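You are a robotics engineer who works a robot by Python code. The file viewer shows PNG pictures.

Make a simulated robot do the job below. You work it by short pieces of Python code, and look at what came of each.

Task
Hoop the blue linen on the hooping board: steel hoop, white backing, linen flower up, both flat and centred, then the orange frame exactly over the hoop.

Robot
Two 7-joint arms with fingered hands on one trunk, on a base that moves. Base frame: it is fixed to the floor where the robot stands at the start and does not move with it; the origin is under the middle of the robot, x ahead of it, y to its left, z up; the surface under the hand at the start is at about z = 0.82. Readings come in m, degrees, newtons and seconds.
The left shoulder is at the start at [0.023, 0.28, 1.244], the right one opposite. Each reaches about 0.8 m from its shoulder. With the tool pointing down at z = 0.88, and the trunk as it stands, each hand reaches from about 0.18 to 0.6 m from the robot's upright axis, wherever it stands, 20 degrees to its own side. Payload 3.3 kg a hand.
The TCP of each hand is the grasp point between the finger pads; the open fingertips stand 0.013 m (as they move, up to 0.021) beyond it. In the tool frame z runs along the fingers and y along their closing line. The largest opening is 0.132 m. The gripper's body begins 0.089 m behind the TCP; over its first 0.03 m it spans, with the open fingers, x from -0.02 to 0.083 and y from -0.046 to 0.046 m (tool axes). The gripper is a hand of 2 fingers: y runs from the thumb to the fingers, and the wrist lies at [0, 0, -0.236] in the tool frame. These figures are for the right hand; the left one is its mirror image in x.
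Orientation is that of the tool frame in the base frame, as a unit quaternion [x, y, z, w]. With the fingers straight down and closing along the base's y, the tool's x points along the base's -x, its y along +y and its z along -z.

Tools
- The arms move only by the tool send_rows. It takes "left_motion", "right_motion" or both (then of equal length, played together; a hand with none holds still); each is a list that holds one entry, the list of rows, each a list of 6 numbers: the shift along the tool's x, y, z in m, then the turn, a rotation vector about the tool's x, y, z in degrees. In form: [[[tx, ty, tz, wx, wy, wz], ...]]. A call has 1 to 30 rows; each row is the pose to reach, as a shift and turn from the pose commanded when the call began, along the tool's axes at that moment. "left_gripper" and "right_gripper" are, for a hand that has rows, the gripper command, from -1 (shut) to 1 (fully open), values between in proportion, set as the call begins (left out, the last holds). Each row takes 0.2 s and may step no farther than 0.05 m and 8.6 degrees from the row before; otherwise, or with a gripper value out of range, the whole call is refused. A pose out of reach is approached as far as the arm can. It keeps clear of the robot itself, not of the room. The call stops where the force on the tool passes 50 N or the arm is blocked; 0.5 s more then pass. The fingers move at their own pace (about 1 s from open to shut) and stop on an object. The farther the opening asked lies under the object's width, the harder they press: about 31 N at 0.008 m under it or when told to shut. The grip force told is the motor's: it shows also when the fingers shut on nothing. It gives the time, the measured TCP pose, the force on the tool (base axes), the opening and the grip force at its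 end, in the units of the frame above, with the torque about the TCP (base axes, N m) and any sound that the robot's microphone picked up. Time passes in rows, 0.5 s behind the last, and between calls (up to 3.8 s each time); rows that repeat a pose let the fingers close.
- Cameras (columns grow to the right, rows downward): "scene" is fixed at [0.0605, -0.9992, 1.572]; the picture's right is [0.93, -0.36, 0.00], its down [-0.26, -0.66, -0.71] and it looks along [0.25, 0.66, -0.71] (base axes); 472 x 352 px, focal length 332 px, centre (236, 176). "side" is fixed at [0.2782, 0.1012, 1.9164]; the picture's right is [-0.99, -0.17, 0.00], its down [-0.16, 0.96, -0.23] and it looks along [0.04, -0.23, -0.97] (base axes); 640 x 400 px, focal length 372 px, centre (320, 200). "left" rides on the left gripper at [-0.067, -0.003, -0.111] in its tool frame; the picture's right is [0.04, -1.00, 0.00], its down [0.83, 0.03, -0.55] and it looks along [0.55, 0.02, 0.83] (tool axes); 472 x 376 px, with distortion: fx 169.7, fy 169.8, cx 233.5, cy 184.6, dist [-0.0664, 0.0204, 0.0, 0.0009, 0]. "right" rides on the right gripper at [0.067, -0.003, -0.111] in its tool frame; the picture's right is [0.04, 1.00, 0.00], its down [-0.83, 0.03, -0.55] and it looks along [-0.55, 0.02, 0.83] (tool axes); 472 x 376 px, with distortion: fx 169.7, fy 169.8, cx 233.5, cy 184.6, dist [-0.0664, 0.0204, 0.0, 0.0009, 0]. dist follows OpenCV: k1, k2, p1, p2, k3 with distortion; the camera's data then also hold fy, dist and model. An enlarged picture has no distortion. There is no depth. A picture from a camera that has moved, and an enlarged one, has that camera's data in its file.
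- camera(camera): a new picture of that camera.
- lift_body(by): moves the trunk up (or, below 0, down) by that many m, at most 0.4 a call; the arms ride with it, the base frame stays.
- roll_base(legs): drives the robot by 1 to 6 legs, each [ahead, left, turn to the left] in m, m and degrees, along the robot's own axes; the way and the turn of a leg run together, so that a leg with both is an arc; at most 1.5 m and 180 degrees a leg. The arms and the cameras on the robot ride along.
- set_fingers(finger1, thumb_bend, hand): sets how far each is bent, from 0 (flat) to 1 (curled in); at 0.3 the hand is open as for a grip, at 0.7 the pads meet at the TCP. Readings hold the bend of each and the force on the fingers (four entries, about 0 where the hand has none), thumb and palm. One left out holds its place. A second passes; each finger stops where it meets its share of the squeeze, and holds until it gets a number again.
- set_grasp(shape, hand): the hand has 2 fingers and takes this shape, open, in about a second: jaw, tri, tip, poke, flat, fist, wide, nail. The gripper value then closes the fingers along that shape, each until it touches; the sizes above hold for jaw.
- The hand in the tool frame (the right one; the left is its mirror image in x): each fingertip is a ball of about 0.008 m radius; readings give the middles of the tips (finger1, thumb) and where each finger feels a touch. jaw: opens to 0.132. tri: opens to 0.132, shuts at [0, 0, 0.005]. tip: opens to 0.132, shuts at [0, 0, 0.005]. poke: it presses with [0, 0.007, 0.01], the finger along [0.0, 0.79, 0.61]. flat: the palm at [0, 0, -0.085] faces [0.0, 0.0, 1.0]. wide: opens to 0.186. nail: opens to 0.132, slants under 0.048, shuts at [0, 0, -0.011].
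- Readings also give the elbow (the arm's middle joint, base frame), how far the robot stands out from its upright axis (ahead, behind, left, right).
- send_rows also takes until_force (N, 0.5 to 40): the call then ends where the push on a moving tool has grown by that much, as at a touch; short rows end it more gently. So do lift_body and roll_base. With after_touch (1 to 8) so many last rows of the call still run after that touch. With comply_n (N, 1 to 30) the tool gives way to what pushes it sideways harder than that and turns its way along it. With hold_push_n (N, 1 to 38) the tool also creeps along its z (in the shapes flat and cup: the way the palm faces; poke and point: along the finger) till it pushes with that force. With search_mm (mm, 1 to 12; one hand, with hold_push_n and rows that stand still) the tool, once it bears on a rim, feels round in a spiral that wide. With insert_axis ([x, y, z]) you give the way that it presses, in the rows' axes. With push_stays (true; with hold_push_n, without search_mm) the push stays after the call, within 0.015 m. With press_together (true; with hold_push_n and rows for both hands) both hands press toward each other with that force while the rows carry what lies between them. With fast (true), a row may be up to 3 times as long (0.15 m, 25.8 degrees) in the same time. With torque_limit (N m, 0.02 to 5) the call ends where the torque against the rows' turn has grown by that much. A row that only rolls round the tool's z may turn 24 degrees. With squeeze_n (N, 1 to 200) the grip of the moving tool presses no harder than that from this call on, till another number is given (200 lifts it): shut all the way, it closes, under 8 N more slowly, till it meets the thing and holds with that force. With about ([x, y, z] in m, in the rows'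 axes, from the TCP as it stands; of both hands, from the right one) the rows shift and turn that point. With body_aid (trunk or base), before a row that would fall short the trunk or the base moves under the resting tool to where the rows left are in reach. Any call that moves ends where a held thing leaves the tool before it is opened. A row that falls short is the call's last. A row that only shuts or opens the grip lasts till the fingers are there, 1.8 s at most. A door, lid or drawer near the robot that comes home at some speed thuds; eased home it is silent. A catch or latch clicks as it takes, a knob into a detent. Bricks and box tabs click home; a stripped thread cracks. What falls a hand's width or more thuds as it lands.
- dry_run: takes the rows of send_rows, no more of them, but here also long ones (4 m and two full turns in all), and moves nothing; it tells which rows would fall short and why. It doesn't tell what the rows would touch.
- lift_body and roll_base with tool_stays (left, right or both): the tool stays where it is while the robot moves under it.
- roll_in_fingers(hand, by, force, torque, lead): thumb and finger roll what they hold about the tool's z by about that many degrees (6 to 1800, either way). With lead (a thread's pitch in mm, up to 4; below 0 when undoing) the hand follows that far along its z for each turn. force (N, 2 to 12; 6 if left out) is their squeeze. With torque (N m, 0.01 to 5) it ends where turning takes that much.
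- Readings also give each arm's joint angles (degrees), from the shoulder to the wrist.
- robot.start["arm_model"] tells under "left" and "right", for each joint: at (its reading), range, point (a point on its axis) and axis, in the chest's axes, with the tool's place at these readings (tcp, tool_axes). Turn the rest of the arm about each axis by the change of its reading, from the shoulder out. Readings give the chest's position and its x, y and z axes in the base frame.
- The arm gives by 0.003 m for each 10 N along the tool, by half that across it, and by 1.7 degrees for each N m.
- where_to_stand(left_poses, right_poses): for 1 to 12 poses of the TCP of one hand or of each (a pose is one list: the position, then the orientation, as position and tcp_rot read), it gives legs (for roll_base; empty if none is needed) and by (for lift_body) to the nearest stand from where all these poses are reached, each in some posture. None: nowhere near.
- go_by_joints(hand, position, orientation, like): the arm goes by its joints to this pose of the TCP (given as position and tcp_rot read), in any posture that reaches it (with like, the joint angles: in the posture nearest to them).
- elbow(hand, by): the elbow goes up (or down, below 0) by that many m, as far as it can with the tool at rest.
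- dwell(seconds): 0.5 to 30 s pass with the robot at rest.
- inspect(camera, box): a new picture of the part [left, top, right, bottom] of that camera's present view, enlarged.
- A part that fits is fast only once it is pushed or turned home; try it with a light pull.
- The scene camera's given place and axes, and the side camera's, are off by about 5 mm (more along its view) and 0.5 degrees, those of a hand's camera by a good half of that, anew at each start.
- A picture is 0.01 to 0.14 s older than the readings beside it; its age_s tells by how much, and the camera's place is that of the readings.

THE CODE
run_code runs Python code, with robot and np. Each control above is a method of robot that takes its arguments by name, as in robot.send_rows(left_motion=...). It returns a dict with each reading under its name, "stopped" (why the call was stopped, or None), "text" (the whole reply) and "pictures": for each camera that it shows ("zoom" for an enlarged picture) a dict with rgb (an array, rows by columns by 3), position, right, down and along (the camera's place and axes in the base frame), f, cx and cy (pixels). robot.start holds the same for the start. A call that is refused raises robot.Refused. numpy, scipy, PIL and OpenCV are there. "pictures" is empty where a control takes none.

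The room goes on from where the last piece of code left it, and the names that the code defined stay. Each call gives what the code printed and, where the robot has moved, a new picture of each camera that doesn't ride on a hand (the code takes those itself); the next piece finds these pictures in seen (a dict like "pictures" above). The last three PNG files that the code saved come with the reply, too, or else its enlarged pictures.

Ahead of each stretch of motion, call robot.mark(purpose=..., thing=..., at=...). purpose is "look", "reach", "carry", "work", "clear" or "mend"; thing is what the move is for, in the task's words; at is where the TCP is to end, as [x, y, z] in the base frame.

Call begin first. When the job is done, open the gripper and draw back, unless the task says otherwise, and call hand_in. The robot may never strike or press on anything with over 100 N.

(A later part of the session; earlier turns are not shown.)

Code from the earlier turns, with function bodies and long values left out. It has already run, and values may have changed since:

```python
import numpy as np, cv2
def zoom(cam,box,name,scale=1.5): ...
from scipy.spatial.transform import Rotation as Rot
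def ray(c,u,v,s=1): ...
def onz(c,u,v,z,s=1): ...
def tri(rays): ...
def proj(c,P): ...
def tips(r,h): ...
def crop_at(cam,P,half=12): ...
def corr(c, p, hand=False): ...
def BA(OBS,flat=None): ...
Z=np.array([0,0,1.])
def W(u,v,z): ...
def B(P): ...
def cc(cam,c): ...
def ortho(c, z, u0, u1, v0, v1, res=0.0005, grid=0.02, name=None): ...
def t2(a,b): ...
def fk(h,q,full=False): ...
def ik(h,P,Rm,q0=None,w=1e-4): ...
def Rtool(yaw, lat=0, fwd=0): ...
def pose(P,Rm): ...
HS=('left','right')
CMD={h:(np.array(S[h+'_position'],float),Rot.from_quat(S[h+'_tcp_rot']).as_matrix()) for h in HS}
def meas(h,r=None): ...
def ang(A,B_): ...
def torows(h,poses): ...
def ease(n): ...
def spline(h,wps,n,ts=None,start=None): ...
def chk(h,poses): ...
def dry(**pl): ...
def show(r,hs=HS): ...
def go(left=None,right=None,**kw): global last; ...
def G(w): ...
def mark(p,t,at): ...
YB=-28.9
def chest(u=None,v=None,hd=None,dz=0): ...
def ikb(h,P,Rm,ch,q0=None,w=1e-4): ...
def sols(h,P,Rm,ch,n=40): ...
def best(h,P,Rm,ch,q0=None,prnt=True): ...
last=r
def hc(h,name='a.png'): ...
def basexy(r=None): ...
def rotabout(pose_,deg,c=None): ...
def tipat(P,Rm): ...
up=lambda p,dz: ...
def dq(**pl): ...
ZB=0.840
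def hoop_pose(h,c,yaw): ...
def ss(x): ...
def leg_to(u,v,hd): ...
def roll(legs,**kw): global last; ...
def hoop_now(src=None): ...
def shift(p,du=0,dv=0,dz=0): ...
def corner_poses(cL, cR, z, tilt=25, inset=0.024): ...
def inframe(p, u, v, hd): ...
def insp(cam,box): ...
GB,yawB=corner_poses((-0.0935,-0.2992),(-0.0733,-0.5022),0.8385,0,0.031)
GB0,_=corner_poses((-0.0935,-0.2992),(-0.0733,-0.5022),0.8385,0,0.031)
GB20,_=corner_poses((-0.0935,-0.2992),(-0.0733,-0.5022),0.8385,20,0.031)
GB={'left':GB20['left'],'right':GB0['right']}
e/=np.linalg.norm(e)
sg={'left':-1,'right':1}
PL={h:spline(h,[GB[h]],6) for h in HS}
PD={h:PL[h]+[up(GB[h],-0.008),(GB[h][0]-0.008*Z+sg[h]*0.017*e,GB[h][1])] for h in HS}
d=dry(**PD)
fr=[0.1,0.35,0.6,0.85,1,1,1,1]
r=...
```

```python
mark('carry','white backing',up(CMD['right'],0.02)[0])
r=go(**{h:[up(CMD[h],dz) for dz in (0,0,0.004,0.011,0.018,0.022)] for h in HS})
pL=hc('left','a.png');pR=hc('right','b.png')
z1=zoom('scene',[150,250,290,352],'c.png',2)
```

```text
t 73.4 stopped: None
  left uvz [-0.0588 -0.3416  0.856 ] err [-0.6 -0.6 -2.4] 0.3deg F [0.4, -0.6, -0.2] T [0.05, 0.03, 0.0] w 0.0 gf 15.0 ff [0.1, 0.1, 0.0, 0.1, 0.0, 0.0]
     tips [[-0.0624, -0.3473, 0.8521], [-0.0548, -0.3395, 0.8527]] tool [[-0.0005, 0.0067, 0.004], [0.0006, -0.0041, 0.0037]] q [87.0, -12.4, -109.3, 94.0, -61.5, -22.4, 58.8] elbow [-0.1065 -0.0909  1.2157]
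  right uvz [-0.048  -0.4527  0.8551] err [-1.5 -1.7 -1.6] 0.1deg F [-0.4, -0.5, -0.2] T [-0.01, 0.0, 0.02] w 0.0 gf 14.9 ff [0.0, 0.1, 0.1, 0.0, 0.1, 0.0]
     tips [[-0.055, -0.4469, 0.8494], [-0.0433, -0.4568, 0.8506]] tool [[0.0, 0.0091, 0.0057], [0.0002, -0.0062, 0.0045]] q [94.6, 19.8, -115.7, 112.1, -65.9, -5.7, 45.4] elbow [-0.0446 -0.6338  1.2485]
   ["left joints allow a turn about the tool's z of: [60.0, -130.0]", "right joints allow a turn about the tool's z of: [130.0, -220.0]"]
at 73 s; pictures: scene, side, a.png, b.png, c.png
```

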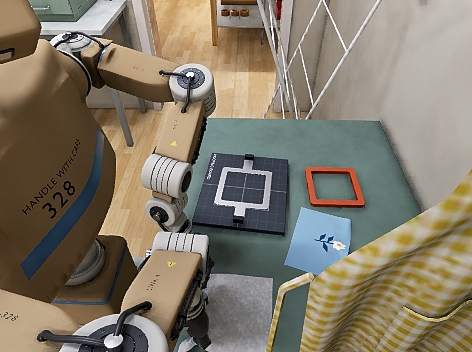

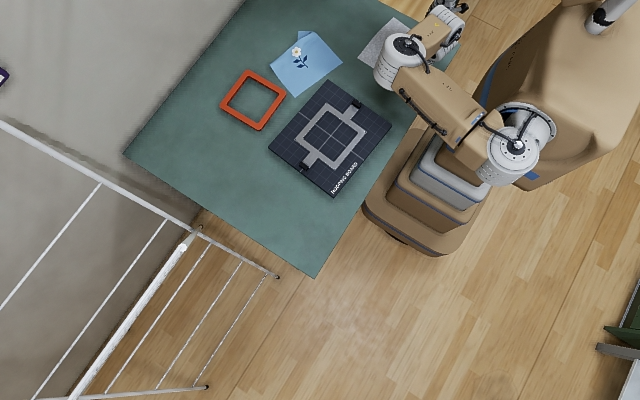

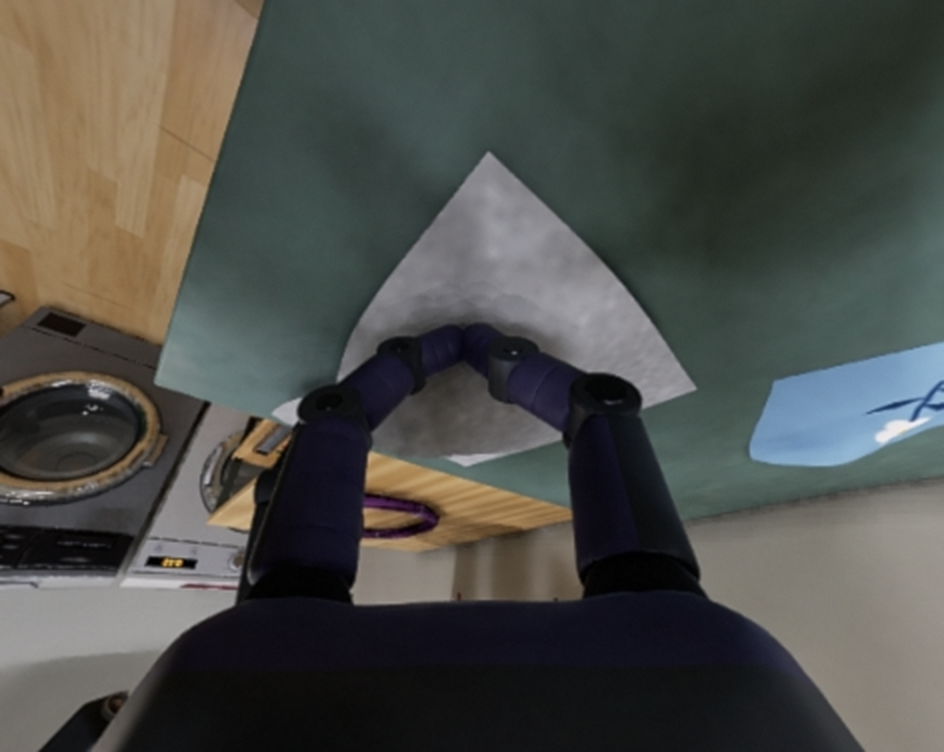

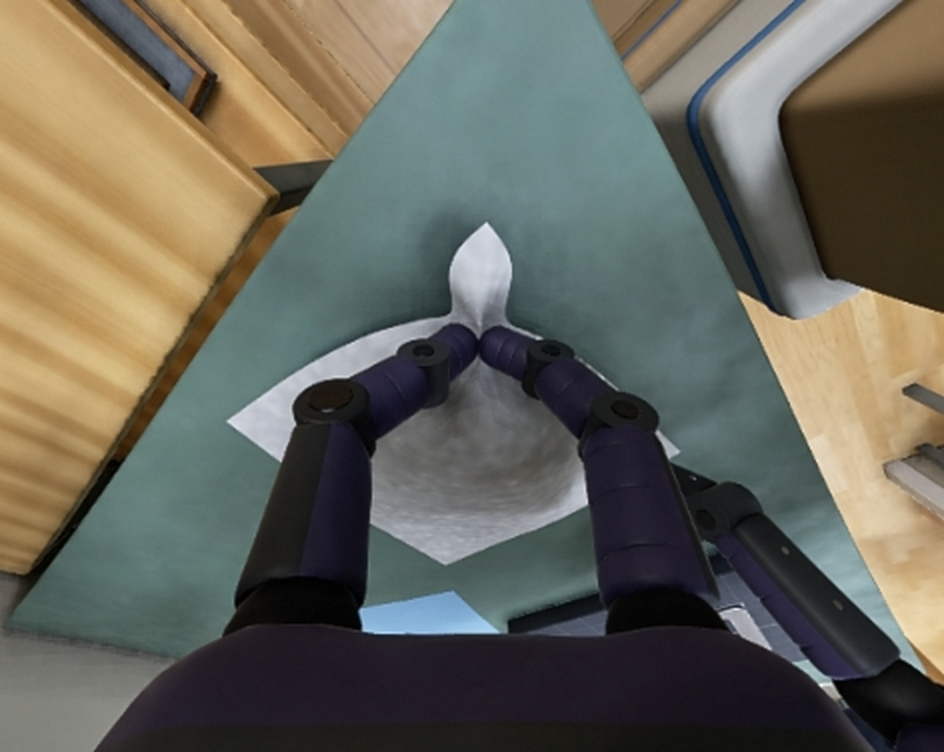

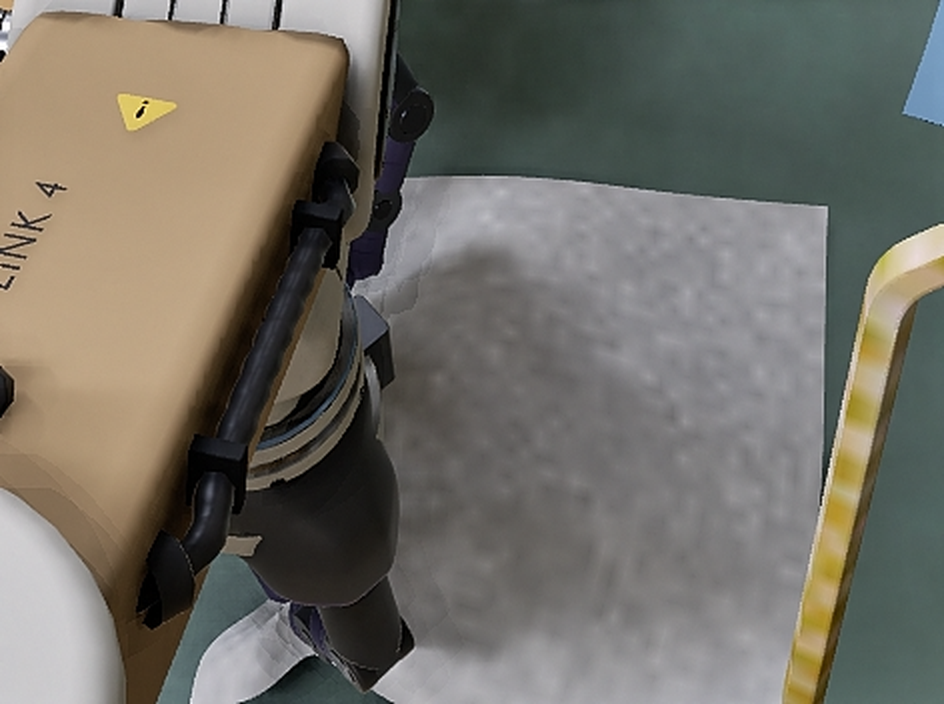

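```python
for q in [(489,152),(696,388),(466,465),(573,229),(620,280),(430,230),(385,283)]: print(q,B(onz(cc('left',pL),*q,0.8235,2)))
for q in [(228,421),(444,564),(680,453)]: print(q,B(onz(cc('right',pR),*q,0.8235,2)))
for dv in (0,0.02,0.04,0.06,0.08):
    gl=tipat(W(-0.06,-0.318+dv,0.831),Rtool(yawB+45,0));gr=tipat(W(-0.048,-0.452+dv,0.84),Rtool(yawB-45,-20))
    print(dv,dq(left=spline('left',[up(gl,0.02),gl,shift(gl,0,-0.015)],14),right=spline('right',[gr,shift(gr,0,0.01)],14)))
```

```text
(489, 152) [-0.0955 -0.299   0.8235]
(696, 388) [ 0.1044 -0.2823  0.8235]
(466, 465) [ 0.1042 -0.4842  0.8235]
(573, 229) [-0.0534 -0.2916  0.8235]
(620, 280) [-0.0175 -0.2874  0.8235]
(430, 230) [-0.0888 -0.3326  0.8235]
(385, 283) [-0.0843 -0.3655  0.8235]
(228, 421) [ 0.105  -0.4835  0.8235]
(444, 564) [ 0.1075 -0.2826  0.8235]
(680, 453) [-0.0952 -0.2967  0.8235]
0 left hand would fall short: row 10, 11, 12, 13, 14 (row 10: the arm would meet the robot's body; short by 0.003 m and 4.0 degrees; the last pose is in reach with the trun
0.02 left hand would fall short: row 11, 12, 13, 14 (row 11: the arm would meet the robot's body; short by 0.009 m and 0.0 degrees; the last pose is in reach with the trunk mo
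0.04 every row is in reach
0.06 every row is in reach
0.08 every row is in reach
at 73 s; pictures: scene, side
```

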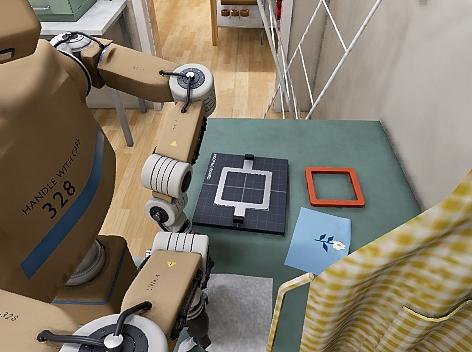

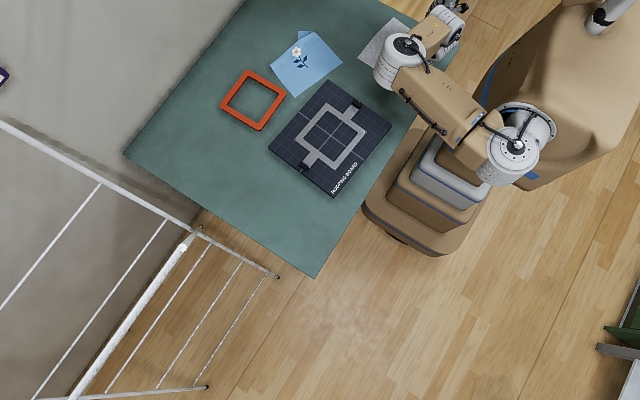

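```python
def latR(Rm,deg,yaw):
    a=np.radians(yaw);return Rot.from_rotvec(-np.array([np.cos(a),np.sin(a),0])*np.radians(deg)).as_matrix()@Rm
def tipof(p): return p[0]+0.005*p[1][:,2]
mark('mend','white backing',W(-0.062,-0.327,0.835))
r=roll([[0,-0.06,0]],tool_stays='both')
gl=tipat(W(-0.062,-0.3272,0.8385),Rtool(yawB+44,0))
tp=tipof(CMD['right']);tp[2]=0.838
gr=tipat(tp,latR(CMD['right'][1],-18,yawB))
PL={'left':spline('left',[gl],7),'right':spline('right',[gr],7)}
d=dry(left=PL['left']+[up(gl,-0.008),shift(up(gl,-0.008),0.0015,-0.016)],right=PL['right']+[gr,gr])
if 'every row' in d['text']:
    r=go(**PL,left_gripper=G(0.050))
pL=hc('left','a.png');pR=hc('right','b.png')
```

```text
base [ -0.1608  -0.4437 -23.2   ] -> [ -0.187   -0.5028 -23.2   ] [-0.3777 -0.3733]
t 75.5 stopped: None
  left uvz [-0.0587 -0.3415  0.8563] err [0. 0. 0.] 0.0deg F [-1.1, -0.3, 0.9] T [0.02, -0.05, 0.01] w 0.0 gf 15.5 ff [0.0, 0.0, 0.1, 0.0, 0.1, 0.0]
     tips [[-0.0622, -0.3473, 0.8524], [-0.0547, -0.3394, 0.853]] tool [[-0.0005, 0.0067, 0.004], [0.0006, -0.0041, 0.0037]] q [87.7, -1.2, -110.2, 106.9, -61.3, -26.3, 59.1] elbow [-0.0942 -0.0922  1.2172]
  right uvz [-0.0485 -0.4517  0.855 ] err [0. 0. 0.] 0.0deg F [0.7, 0.2, 0.4] T [0.0, 0.0, -0.01] w 0.0 gf 15.0 ff [0.1, 0.0, 0.1, 0.0, 0.0, 0.0]
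     tips [[-0.0556, -0.446, 0.8493], [-0.0439, -0.4558, 0.8505]] tool [[0.0, 0.0091, 0.0057], [0.0002, -0.0062, 0.0045]] q [92.9, 8.6, -112.7, 104.7, -67.8, -3.6, 50.2] elbow [-0.0328 -0.6372  1.2395]
{'left': array([0.016, 3.799]), 'right': array([0.002, 3.429])}
every row is in reach
left fingertips at the last pose, as now bent (base frame): [[0.099, -0.633, 0.832], [0.109, -0.629, 0.832]]
right fingertips at the last pose, as now bent (base frame): [[0.06, -0.723, 0.839], [0.066, -0.737, 0.837]]
t 77.2 stopped: None
  left uvz [-0.0619 -0.3279  0.8431] err [-0.3 -0.6 -0.4] 0.4deg F [0.1, 0.1, -0.1] T [0.0, 0.03, -0.02] w 0.0498 gf 0.0 ff [0.0, 0.0, 0.0, 0.1, 0.0, 0.0]
     tips [[-0.0839, -0.3531, 0.8377], [-0.0405, -0.3027, 0.8381]] tool [[-0.0003, 0.0334, 0.0055], [0.0, -0.0331, 0.0049]] q [88.5, -10.9, -110.3, 83.4, -70.1, 0.0, 48.3] elbow [-0.1001 -0.1405  1.2199]
  right uvz [-0.0478 -0.4542  0.8442] err [ 0.  -1.1  1.4] 0.2deg F [-0.6, -0.1, -0.2] T [-0.02, 0.0, -0.03] w 0.0 gf 15.0 ff [0.1, 0.0, 0.0, 0.0, 0.0, 0.0]
     tips [[-0.0551, -0.447, 0.8408], [-0.0434, -0.4567, 0.8385]] tool [[0.0, 0.0091, 0.0057], [0.0002, -0.0062, 0.0045]] q [86.5, 27.8, -111.4, 111.5, -51.5, -8.9, 34.0] elbow [-0.0509 -0.7311  1.213 ]
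   ["left joints allow a turn about the tool's z of: [110.0, -130.0]", "right joints allow a turn about the tool's z of: [140.0, -210.0]"]
at 77 s; pictures: scene, side, a.png, b.png
```

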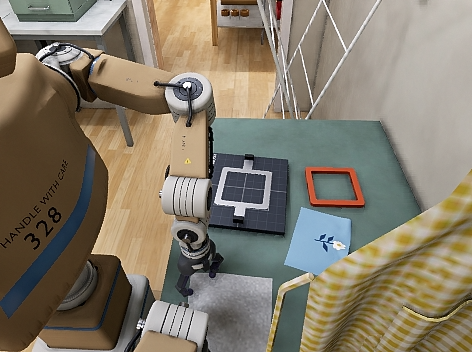

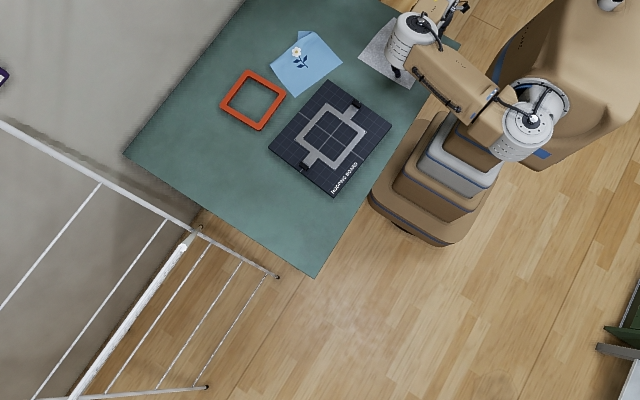

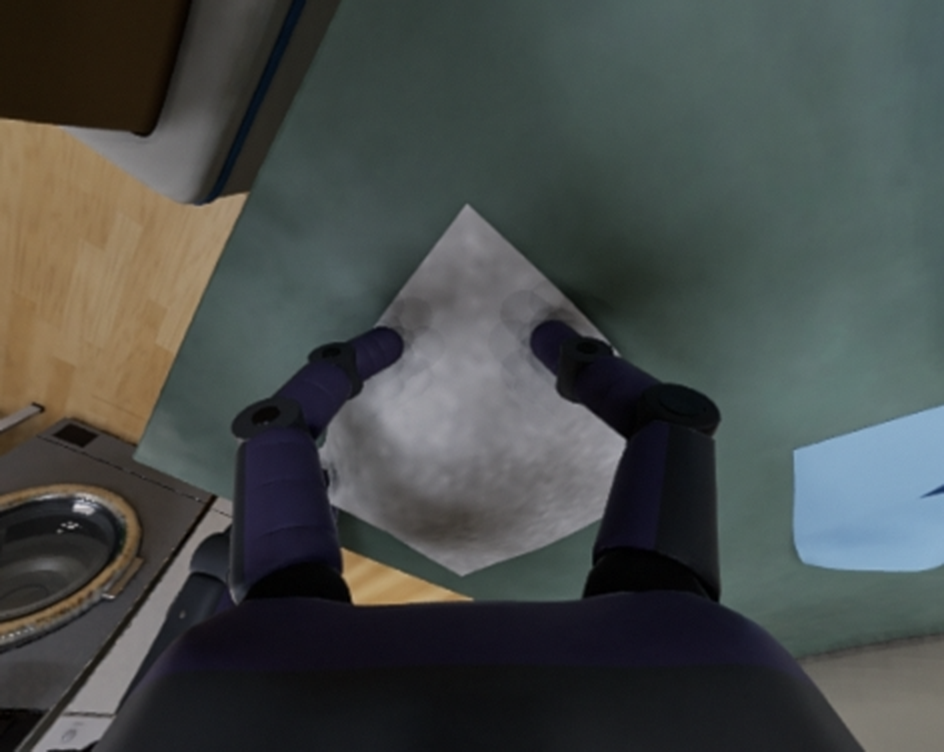

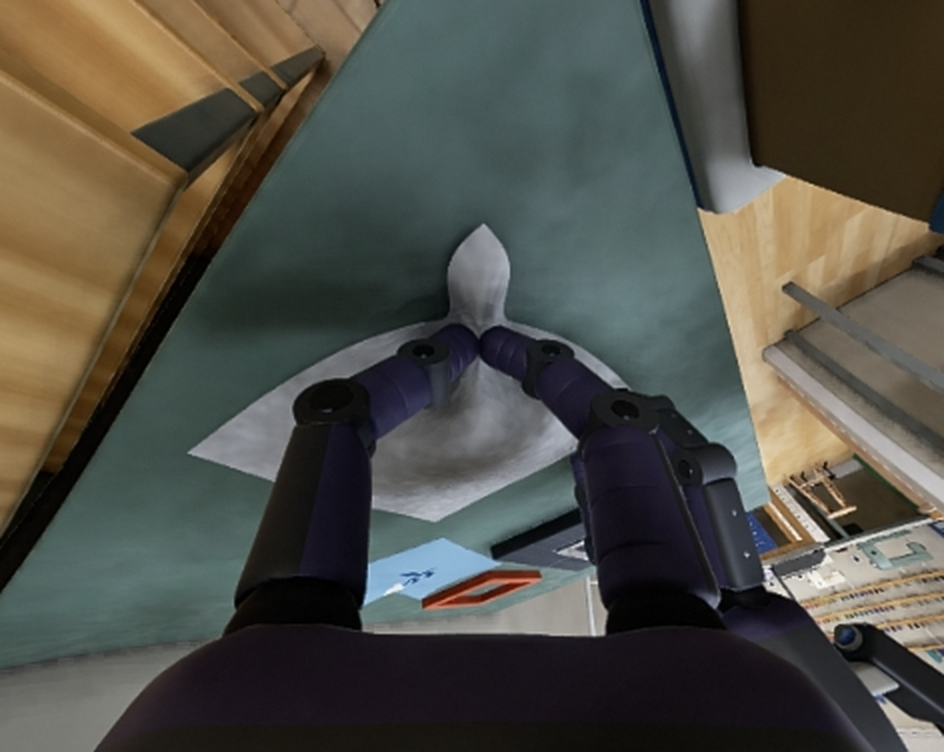

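```python
for q in [(466,204),(400,290),(580,315)]: print(q,B(onz(cc('left',pL),*q,0.8235,2)))
g2=shift(gl,0.005,-0.0005)
mark('reach','white backing',up(g2,-0.008)[0])
r=go(left=[up(g2,dz) for dz in (-0.002,-0.005,-0.006,-0.006,-0.006,-0.006,-0.006)],hold_push_n=5)
if r['left_contact_force'][2]>2.5:
    fr=[0.1,0.35,0.6,0.85,1,1,1,1,1,1]
    mark('work','white backing',CMD['left'][0]-0.015*e)
    r=go(left=[(CMD['left'][0]-0.015*f*e,CMD['left'][1]) for f in fr],left_gripper=-1,hold_push_n=5,squeeze_n=15)
pL=hc('left','a.png');pR=hc('right','b.png')
z1=zoom('scene',[150,250,290,352],'c.png',2)
```

```text
(466, 204) [-0.0976 -0.2942  0.8235]
(400, 290) [-0.0921 -0.3362  0.8235]
(580, 315) [-0.0325 -0.2877  0.8235]
t 78.9 stopped: None
  left uvz [-0.0568 -0.3278  0.8344] err [0. 0. 0.] 0.0deg F [-0.2, 2.1, 6.9] T [0.01, 0.04, -0.03] w 0.0504 gf 0.1 ff [0.1, 0.1, 0.1, 0.1, 0.1, 0.1]
     tips [[-0.0788, -0.353, 0.8289], [-0.0354, -0.3031, 0.8305]] tool [[-0.0003, 0.0334, 0.0055], [0.0002, -0.0327, 0.0039]] q [87.4, -11.7, -111.4, 80.2, -69.1, 0.1, 46.2] elbow [-0.0989 -0.1495  1.212 ]
   ["left joints allow a turn about the tool's z of: [90.0, -130.0]"]
t 81.4 stopped: None
  left uvz [-0.0543 -0.3438  0.8345] err [0. 0. 0.] 0.0deg F [-1.0, 0.3, 3.6] T [0.0, 0.02, -0.02] w 0.004 gf 0.1 ff [0.0, 0.0, 0.0, 0.0, 0.1, 0.0]
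     tips [[-0.0606, -0.3501, 0.8294], [-0.0471, -0.3354, 0.8299]] tool [[-0.0007, 0.0089, 0.0051], [0.0001, -0.0111, 0.0046]] q [87.1, -14.8, -111.4, 76.2, -69.3, 1.3, 45.6] elbow [-0.1058 -0.1585  1.2146]
   ["left joints allow a turn about the tool's z of: [50.0, -130.0]"]
at 82 s; pictures: scene, side, a.png, b.png, c.png
```

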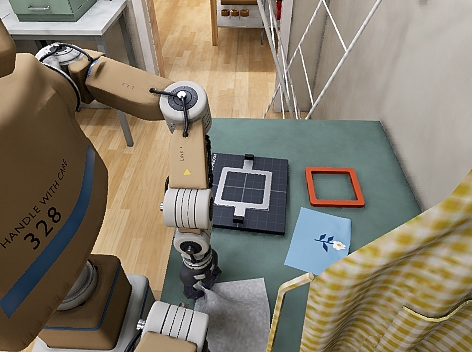

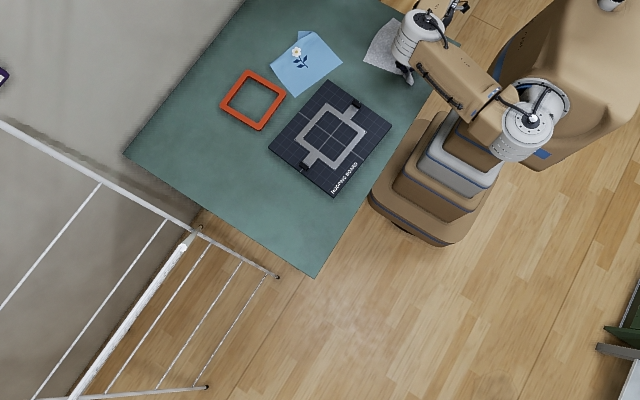

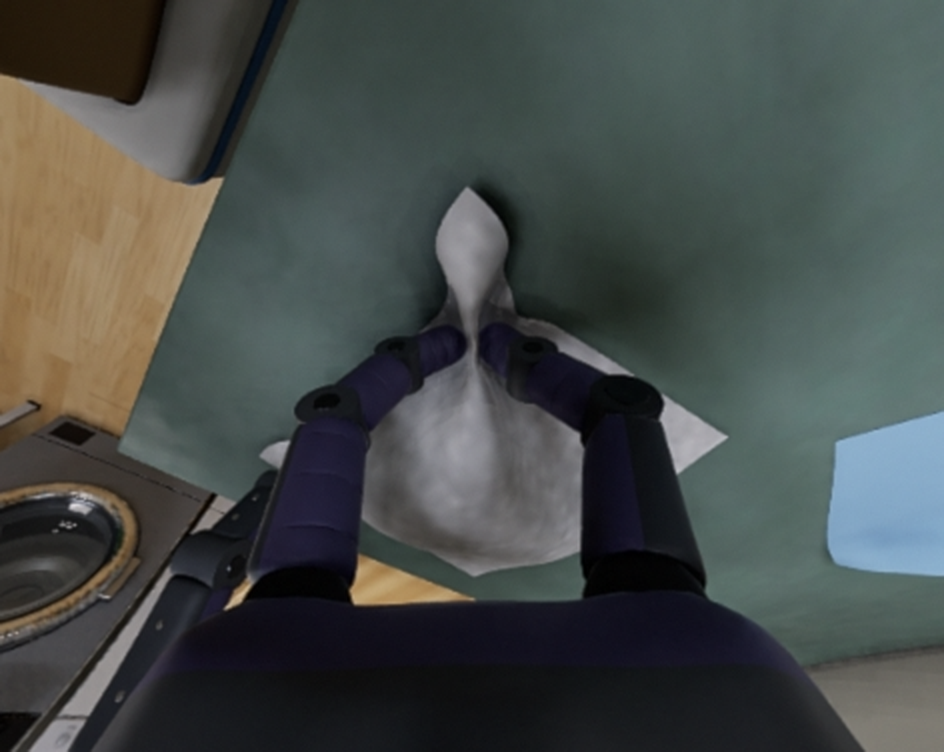

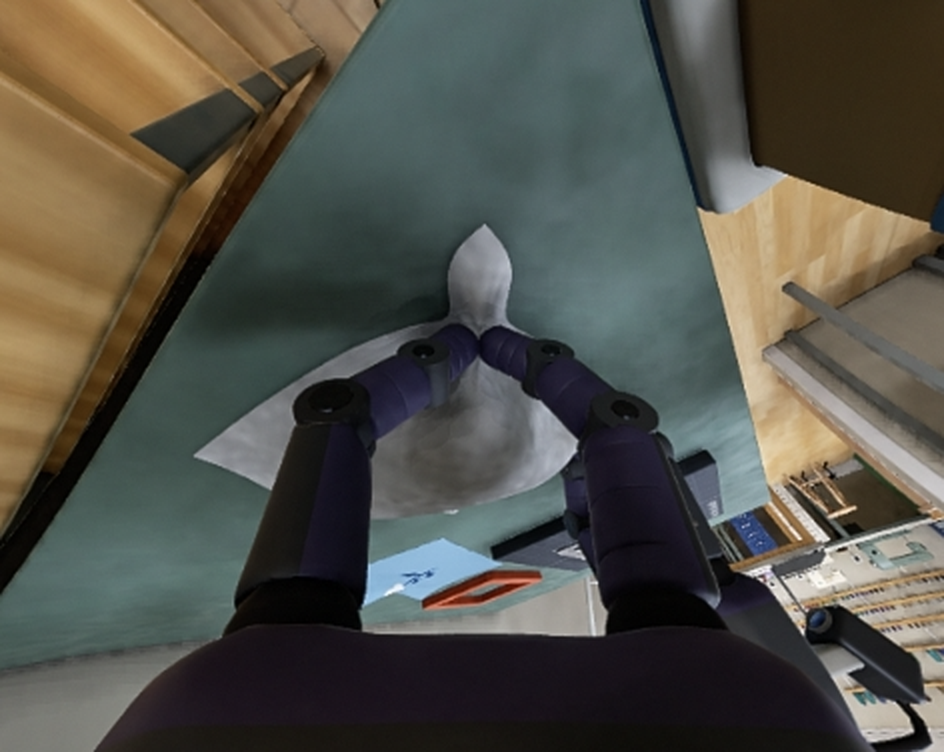

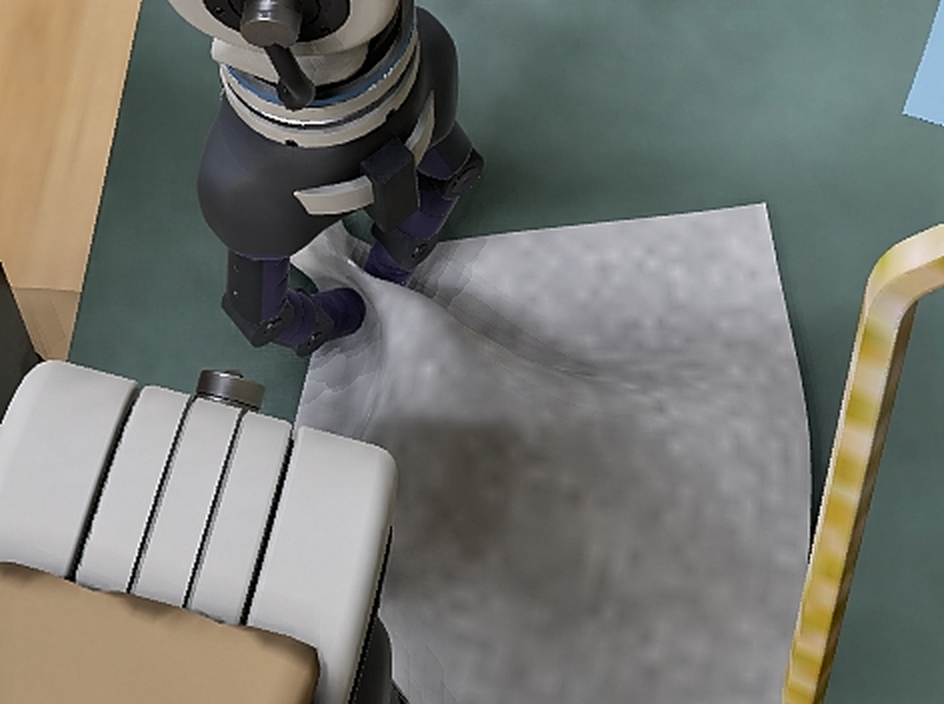

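```python
tl_=tipof(CMD['left']);tr_=tipof(CMD['right'])
mid=(tl_+tr_)/2;sp=np.linalg.norm((tl_-tr_)[:2]);print(sp,B(mid))
def pair(u,v,z,yaw,sp,lat=11,fwd=0,cy=45):
    # both hands holding a cloth's near corners; u,v,z: middle between the two pinches
    a=np.radians(yaw);f=np.array([np.cos(a),np.sin(a),0]);e=np.array([-np.sin(a),np.cos(a),0]);Rf=Rot.from_rotvec(-e*np.radians(fwd)).as_matrix()
    m=W(u,v,z)
    return {'left':tipat(m+e*sp/2,Rf@latR(Rtool(yaw+cy),lat,yaw)),'right':tipat(m-e*sp/2,Rf@latR(Rtool(yaw-cy),-lat,yaw))}
T=pair(-0.04,-0.385,0.97,-24,sp+0.002)
PL={h:[CMD[h]]*2+spline(h,[up(CMD[h],0.02),T[h]],10) for h in HS}
d=dry(**PL)
if 'every row' in d['text']:
    mark('carry','white backing',T['right'][0])
    r=go(**PL)
pL=hc('left','a.png');pR=hc('right','b.png')
z1=zoom('scene',[130,215,315,352],'c.png',2)
```

```text
0.10811729673829062 [-0.0514 -0.3977  0.8338]
{'left': array([0.019, 1.732]), 'right': array([0.018, 1.101])}
every row is in reach
left fingertips at the last pose, as now bent (base frame): [[0.119, -0.627, 0.969], [0.135, -0.621, 0.967]]
right fingertips at the last pose, as now bent (base frame): [[0.078, -0.719, 0.971], [0.083, -0.733, 0.969]]
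t 85.1 stopped: None
  left uvz [-0.0455 -0.3292  0.9734] err [-0.7  0.3 -1.5] 0.4deg F [0.0, 0.6, -0.4] T [-0.01, 0.03, 0.02] w 0.0001 gf 15.1 ff [0.0, 0.1, 0.0, 0.1, 0.0, 0.1]
     tips [[-0.0483, -0.335, 0.9697], [-0.0381, -0.3215, 0.9675]] tool [[0.001, 0.0056, 0.0047], [0.0001, -0.0114, 0.0045]] q [103.5, 3.2, -97.4, 100.1, -70.0, 9.4, 53.1] elbow [-0.0991 -0.0705  1.3018]
  right uvz [-0.0342 -0.442   0.9758] err [ 0.3 -1.5  0.9] 0.1deg F [-0.1, 0.3, 0.5] T [0.0, 0.01, 0.0] w 0.0 gf 15.2 ff [0.0, 0.1, 0.0, 0.0, 0.0, 0.1]
     tips [[-0.0413, -0.4352, 0.9715], [-0.0297, -0.4452, 0.9705]] tool [[0.0, 0.0091, 0.0057], [0.0002, -0.0062, 0.0045]] q [106.9, 21.2, -101.7, 115.6, -67.2, 9.4, 51.9] elbow [-0.0469 -0.699   1.31  ]
   ["left joints allow a turn about the tool's z of: [240.0, -120.0]", "right joints allow a turn about the tool's z of: [120.0, -230.0]"]
at 85 s; pictures: scene, side, a.png, b.png, c.png
```

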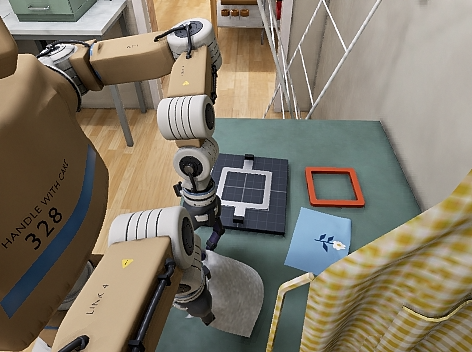

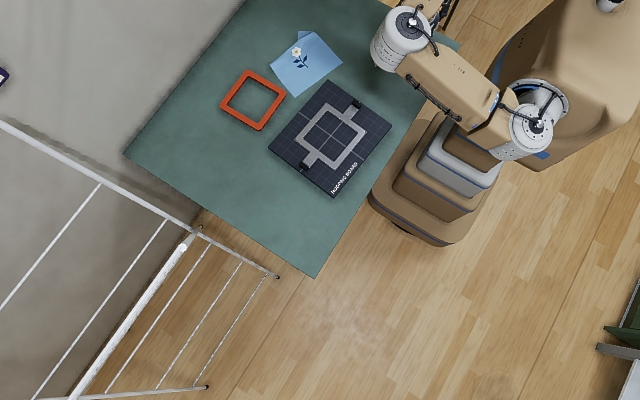

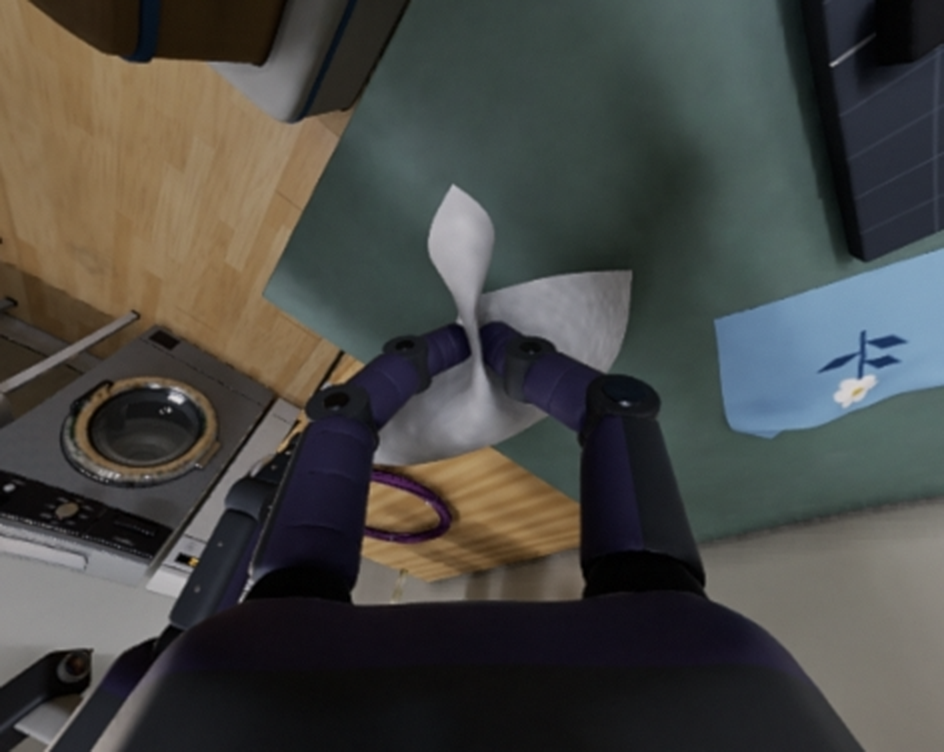

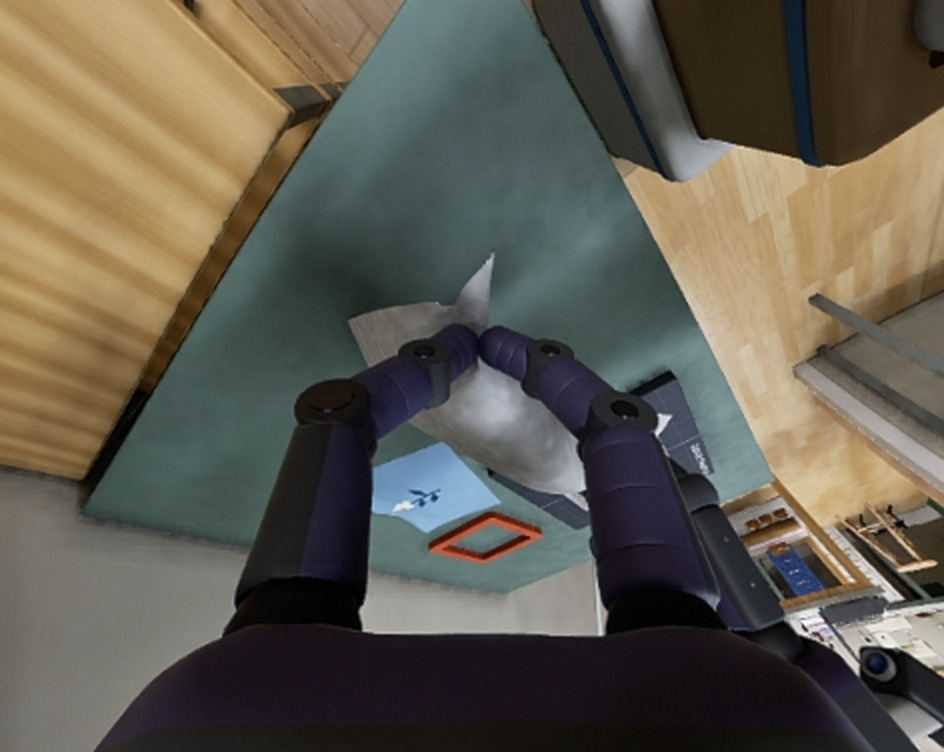

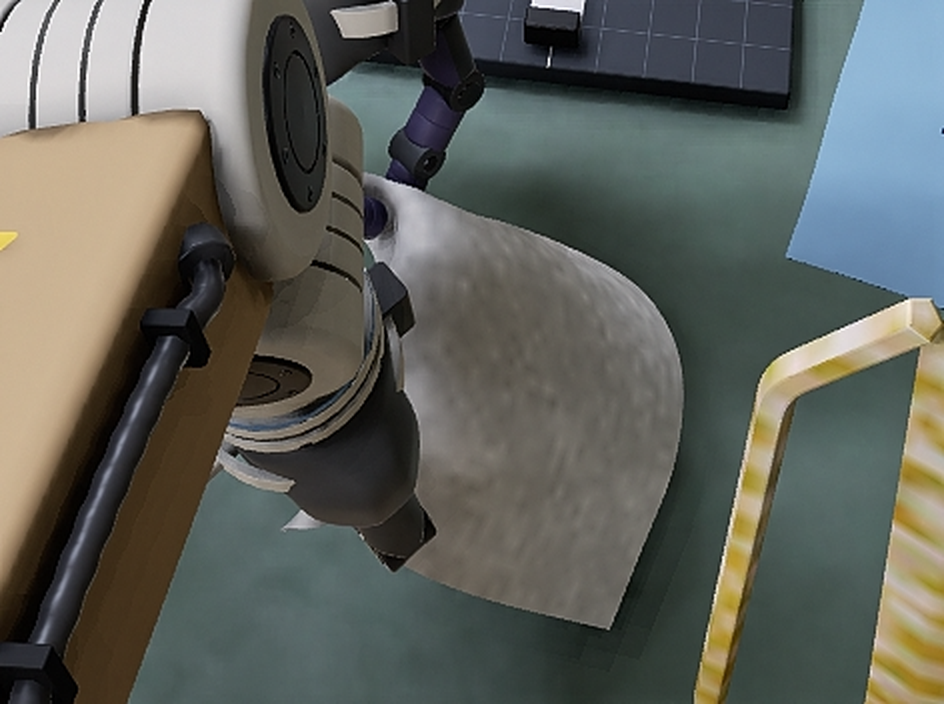

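```python
p,e_=tri([ray(cc('scene',z1),610,630,2),ray(cc('right',pR),348,321,2)]);print(B(p),e_)
for z in (0.83,0.85,0.87,0.89,0.91): print(z,B(onz(cc('left',pL),632,270,z,2)),B(onz(cc('scene',z1),682,380,z,2)))
STL=(-0.408,-0.02,-23)
for T in (pair(0.0,0,1.0,YB,sp+0.002),pair(-0.07,0,0.853,YB,sp+0.002)):
    print(dq(**{h:spline(h,[inframe(T[h],*STL)],10) for h in HS}))
```

```text
[ 0.0659 -0.4364  0.8489] [0.0005, 0.0005]
0.83 [ 0.0482 -0.2707  0.83  ] [ 0.0862 -0.3131  0.83  ]
0.85 [ 0.0364 -0.27    0.85  ] [ 0.086  -0.3232  0.85  ]
0.87 [ 0.0246 -0.2693  0.87  ] [ 0.0857 -0.3333  0.87  ]
0.89 [ 0.0129 -0.2686  0.89  ] [ 0.0855 -0.3434  0.89  ]
0.91 [ 0.0011 -0.2679  0.91  ] [ 0.0853 -0.3535  0.91  ]
every row is in reach
every row is in reach
at 85 s; pictures: scene, side
```

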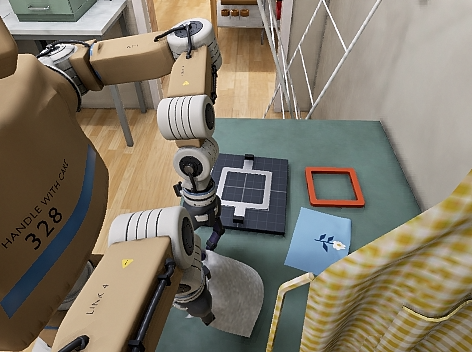

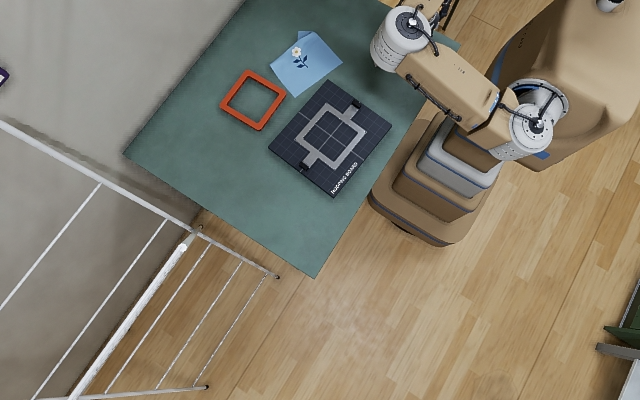

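```python
STL=(-0.41,0.0,-23)
T=pair(0.015,0,1.025,YB,sp+0.004)
PL={h:spline(h,[inframe(T[h],*STL)],7) for h in HS}
d=dry(**PL)
if 'every row' in d['text']:
    mark('carry','white backing',T['right'][0])
    r=go(**PL)
    r=roll([leg_to(*STL)])
pL=hc('left','a.png');pR=hc('right','b.png')
z1=zoom('scene',[175,110,325,240],'c.png',2)
z2=insp('side',[255,65,415,205])
```

```text
{'left': array([0.021, 0.971]), 'right': array([0.019, 0.971])}
every row is in reach
left fingertips at the last pose, as now bent (base frame): [[0.205, -0.66, 1.025], [0.221, -0.656, 1.023]]
right fingertips at the last pose, as now bent (base frame): [[0.155, -0.751, 1.026], [0.159, -0.765, 1.025]]
t 86.9 stopped: None
  left uvz [ 0.0461 -0.3186  1.0274] err [-1.6 -0.2 -2.5] 0.4deg F [0.2, 0.2, 0.3] T [0.03, 0.01, -0.04] w 0.0001 gf 15.3 ff [0.0, 0.1, 0.0, 0.0, 0.0, 0.0]
     tips [[0.0429, -0.324, 1.0236], [0.0543, -0.3116, 1.0215]] tool [[0.001, 0.0056, 0.0047], [0.0001, -0.0114, 0.0045]] q [111.1, -4.0, -104.1, 67.8, -72.0, 28.3, 24.8] elbow [-0.1119 -0.1105  1.3369]
  right uvz [ 0.0483 -0.4316  1.0318] err [ 1.2 -0.6  1.9] 0.3deg F [-0.1, 0.3, -0.5] T [0.02, -0.03, 0.0] w 0.0 gf 14.9 ff [0.1, 0.0, 0.1, 0.1, 0.1, 0.1]
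     tips [[0.0419, -0.4242, 1.0275], [0.0526, -0.4352, 1.0265]] tool [[0.0, 0.0091, 0.0057], [0.0002, -0.0062, 0.0045]] q [113.2, 16.3, -103.8, 91.4, -70.2, 22.5, 39.4] elbow [-0.0542 -0.6752  1.3463]
   ["left joints allow a turn about the tool's z of: [230.0, -150.0]", "right joints allow a turn about the tool's z of: [130.0, -230.0]"]
base [ -0.187   -0.5026 -23.2   ] -> [ -0.0352  -0.1577 -23.    ] [-0.4116  0.0022]
t 89.5 stopped: None
  left uvz [0.0136 0.0522 1.0277] err [-3.2 -6.1 -2.2] 0.6deg F [-0.6, -0.6, -0.3] T [0.04, 0.01, 0.0] w 0.0001 gf 14.5 ff [0.0, 0.1, 0.0, 0.0, 0.0, 0.0]
     tips [[0.0103, 0.0468, 1.0239], [0.0218, 0.0592, 1.0219]] tool [[0.001, 0.0056, 0.0047], [0.0001, -0.0114, 0.0045]] q [111.1, -3.9, -104.0, 68.1, -71.9, 28.0, 25.0] elbow [-0.142   0.2616  1.334 ]
  right uvz [ 0.0146 -0.0623  1.0307] err [-2.6 -7.1  0.8] 0.3deg F [0.4, 1.0, -0.2] T [0.0, 0.0, -0.01] w 0.0 gf 15.0 ff [0.0, 0.1, 0.0, 0.0, 0.0, 0.0]
     tips [[0.0081, -0.0549, 1.0264], [0.0188, -0.0659, 1.0254]] tool [[0.0, 0.0091, 0.0057], [0.0002, -0.0062, 0.0045]] q [113.1, 16.3, -103.8, 91.6, -70.2, 22.3, 39.5] elbow [-0.0877 -0.3058  1.3454]
at 90 s; pictures: scene, side, a.png, b.png, c.png
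```

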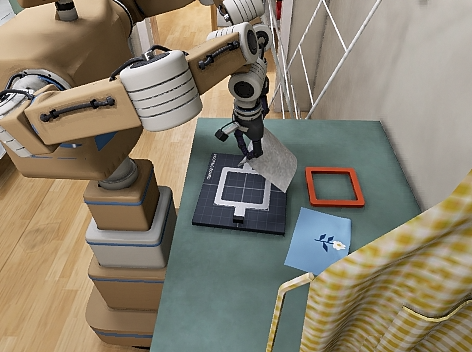

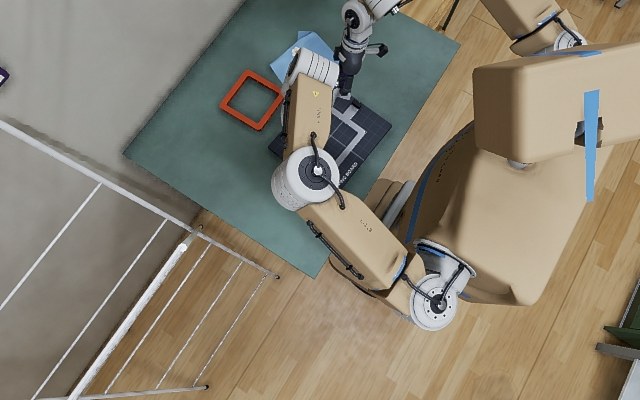

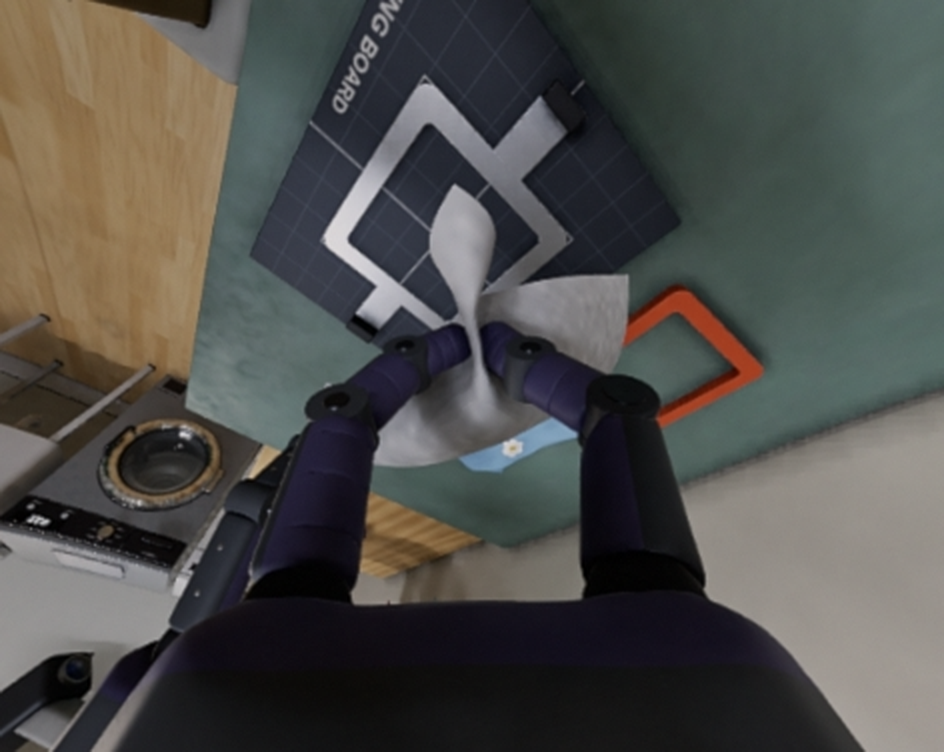

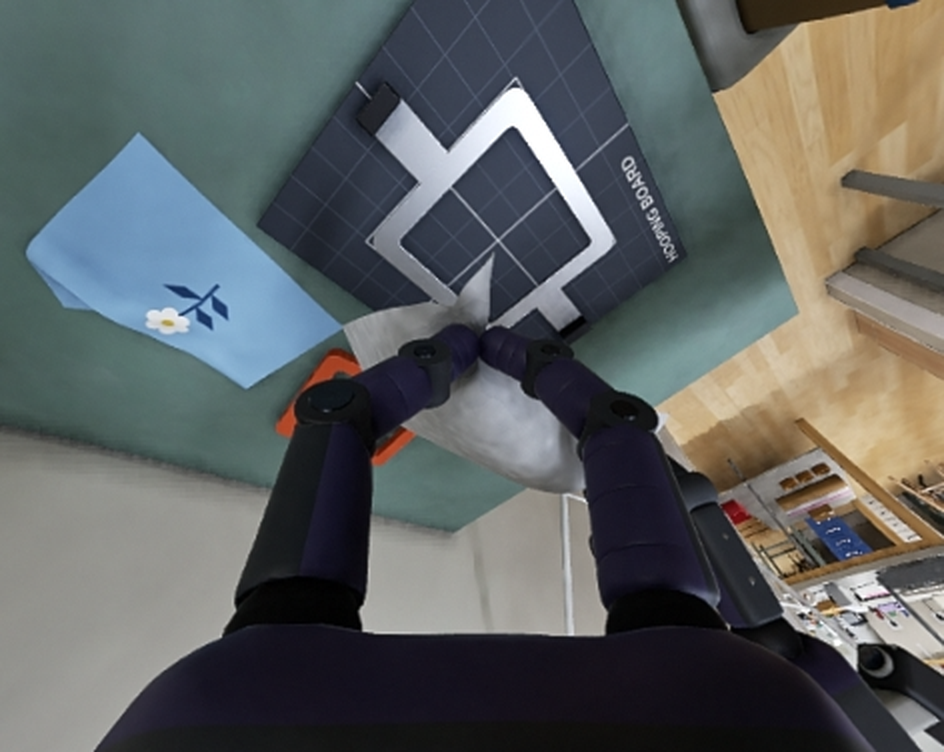

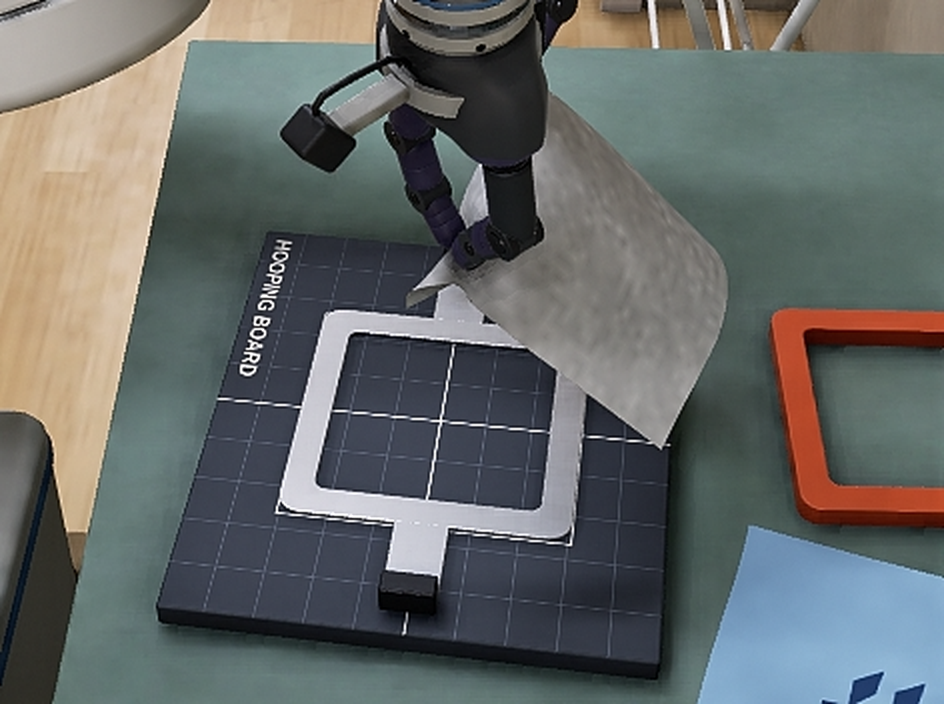

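```python
print('centre seen by right',B(onz(cc('right',pR),498,241,ZB,2)),'corner by left',B(onz(cc('left',pL),425,76,ZB,2)))
p,e_=tri([ray(cc('scene',z1),662,449,2),ray(cc('right',pR),343,326,2)]);print(B(p),e_)
for h,p in (('left',pL),('right',pR)):
    P,R=meas(h);print(h,R.T@(p['position']-P))
t_=robot.dry_run(left_motion=[[[0,0,0,0,0,0]]],right_motion=[[[0,0,0,0,0,0]]])['text'];print(t_)
print(tips(last,'left'),tips(last,'right'))
print(CMD['left'][0]+CMD['left'][1]@np.array(last['left_fingertips'][0]),CMD['right'][0]+CMD['right'][1]@np.array(last['right_fingertips'][0]))
```

```text
centre seen by right [ 0.0003 -0.0001  0.84  ] corner by left [-0.0782  0.0776  0.84  ]
[ 0.1201 -0.0649  0.9058] [0.0003, 0.0003]
left [-0.0675 -0.0039 -0.1116]
right [ 0.0649 -0.0017 -0.1102]
every row is in reach
left fingertips at the last pose, as now bent (base frame): [[0.356, -0.32, 1.024], [0.372, -0.315, 1.022]]
right fingertips at the last pose, as now bent (base frame): [[0.306, -0.41, 1.025], [0.31, -0.424, 1.024]]
[[ 0.3557 -0.3225  1.0239]
 [ 0.3718 -0.3171  1.0219]] [[ 0.3047 -0.4105  1.0264]
 [ 0.3087 -0.4253  1.0254]]
[ 0.3589 -0.3164  1.0262] [ 0.3073 -0.4034  1.0255]
at 90 s; pictures: scene, side
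```

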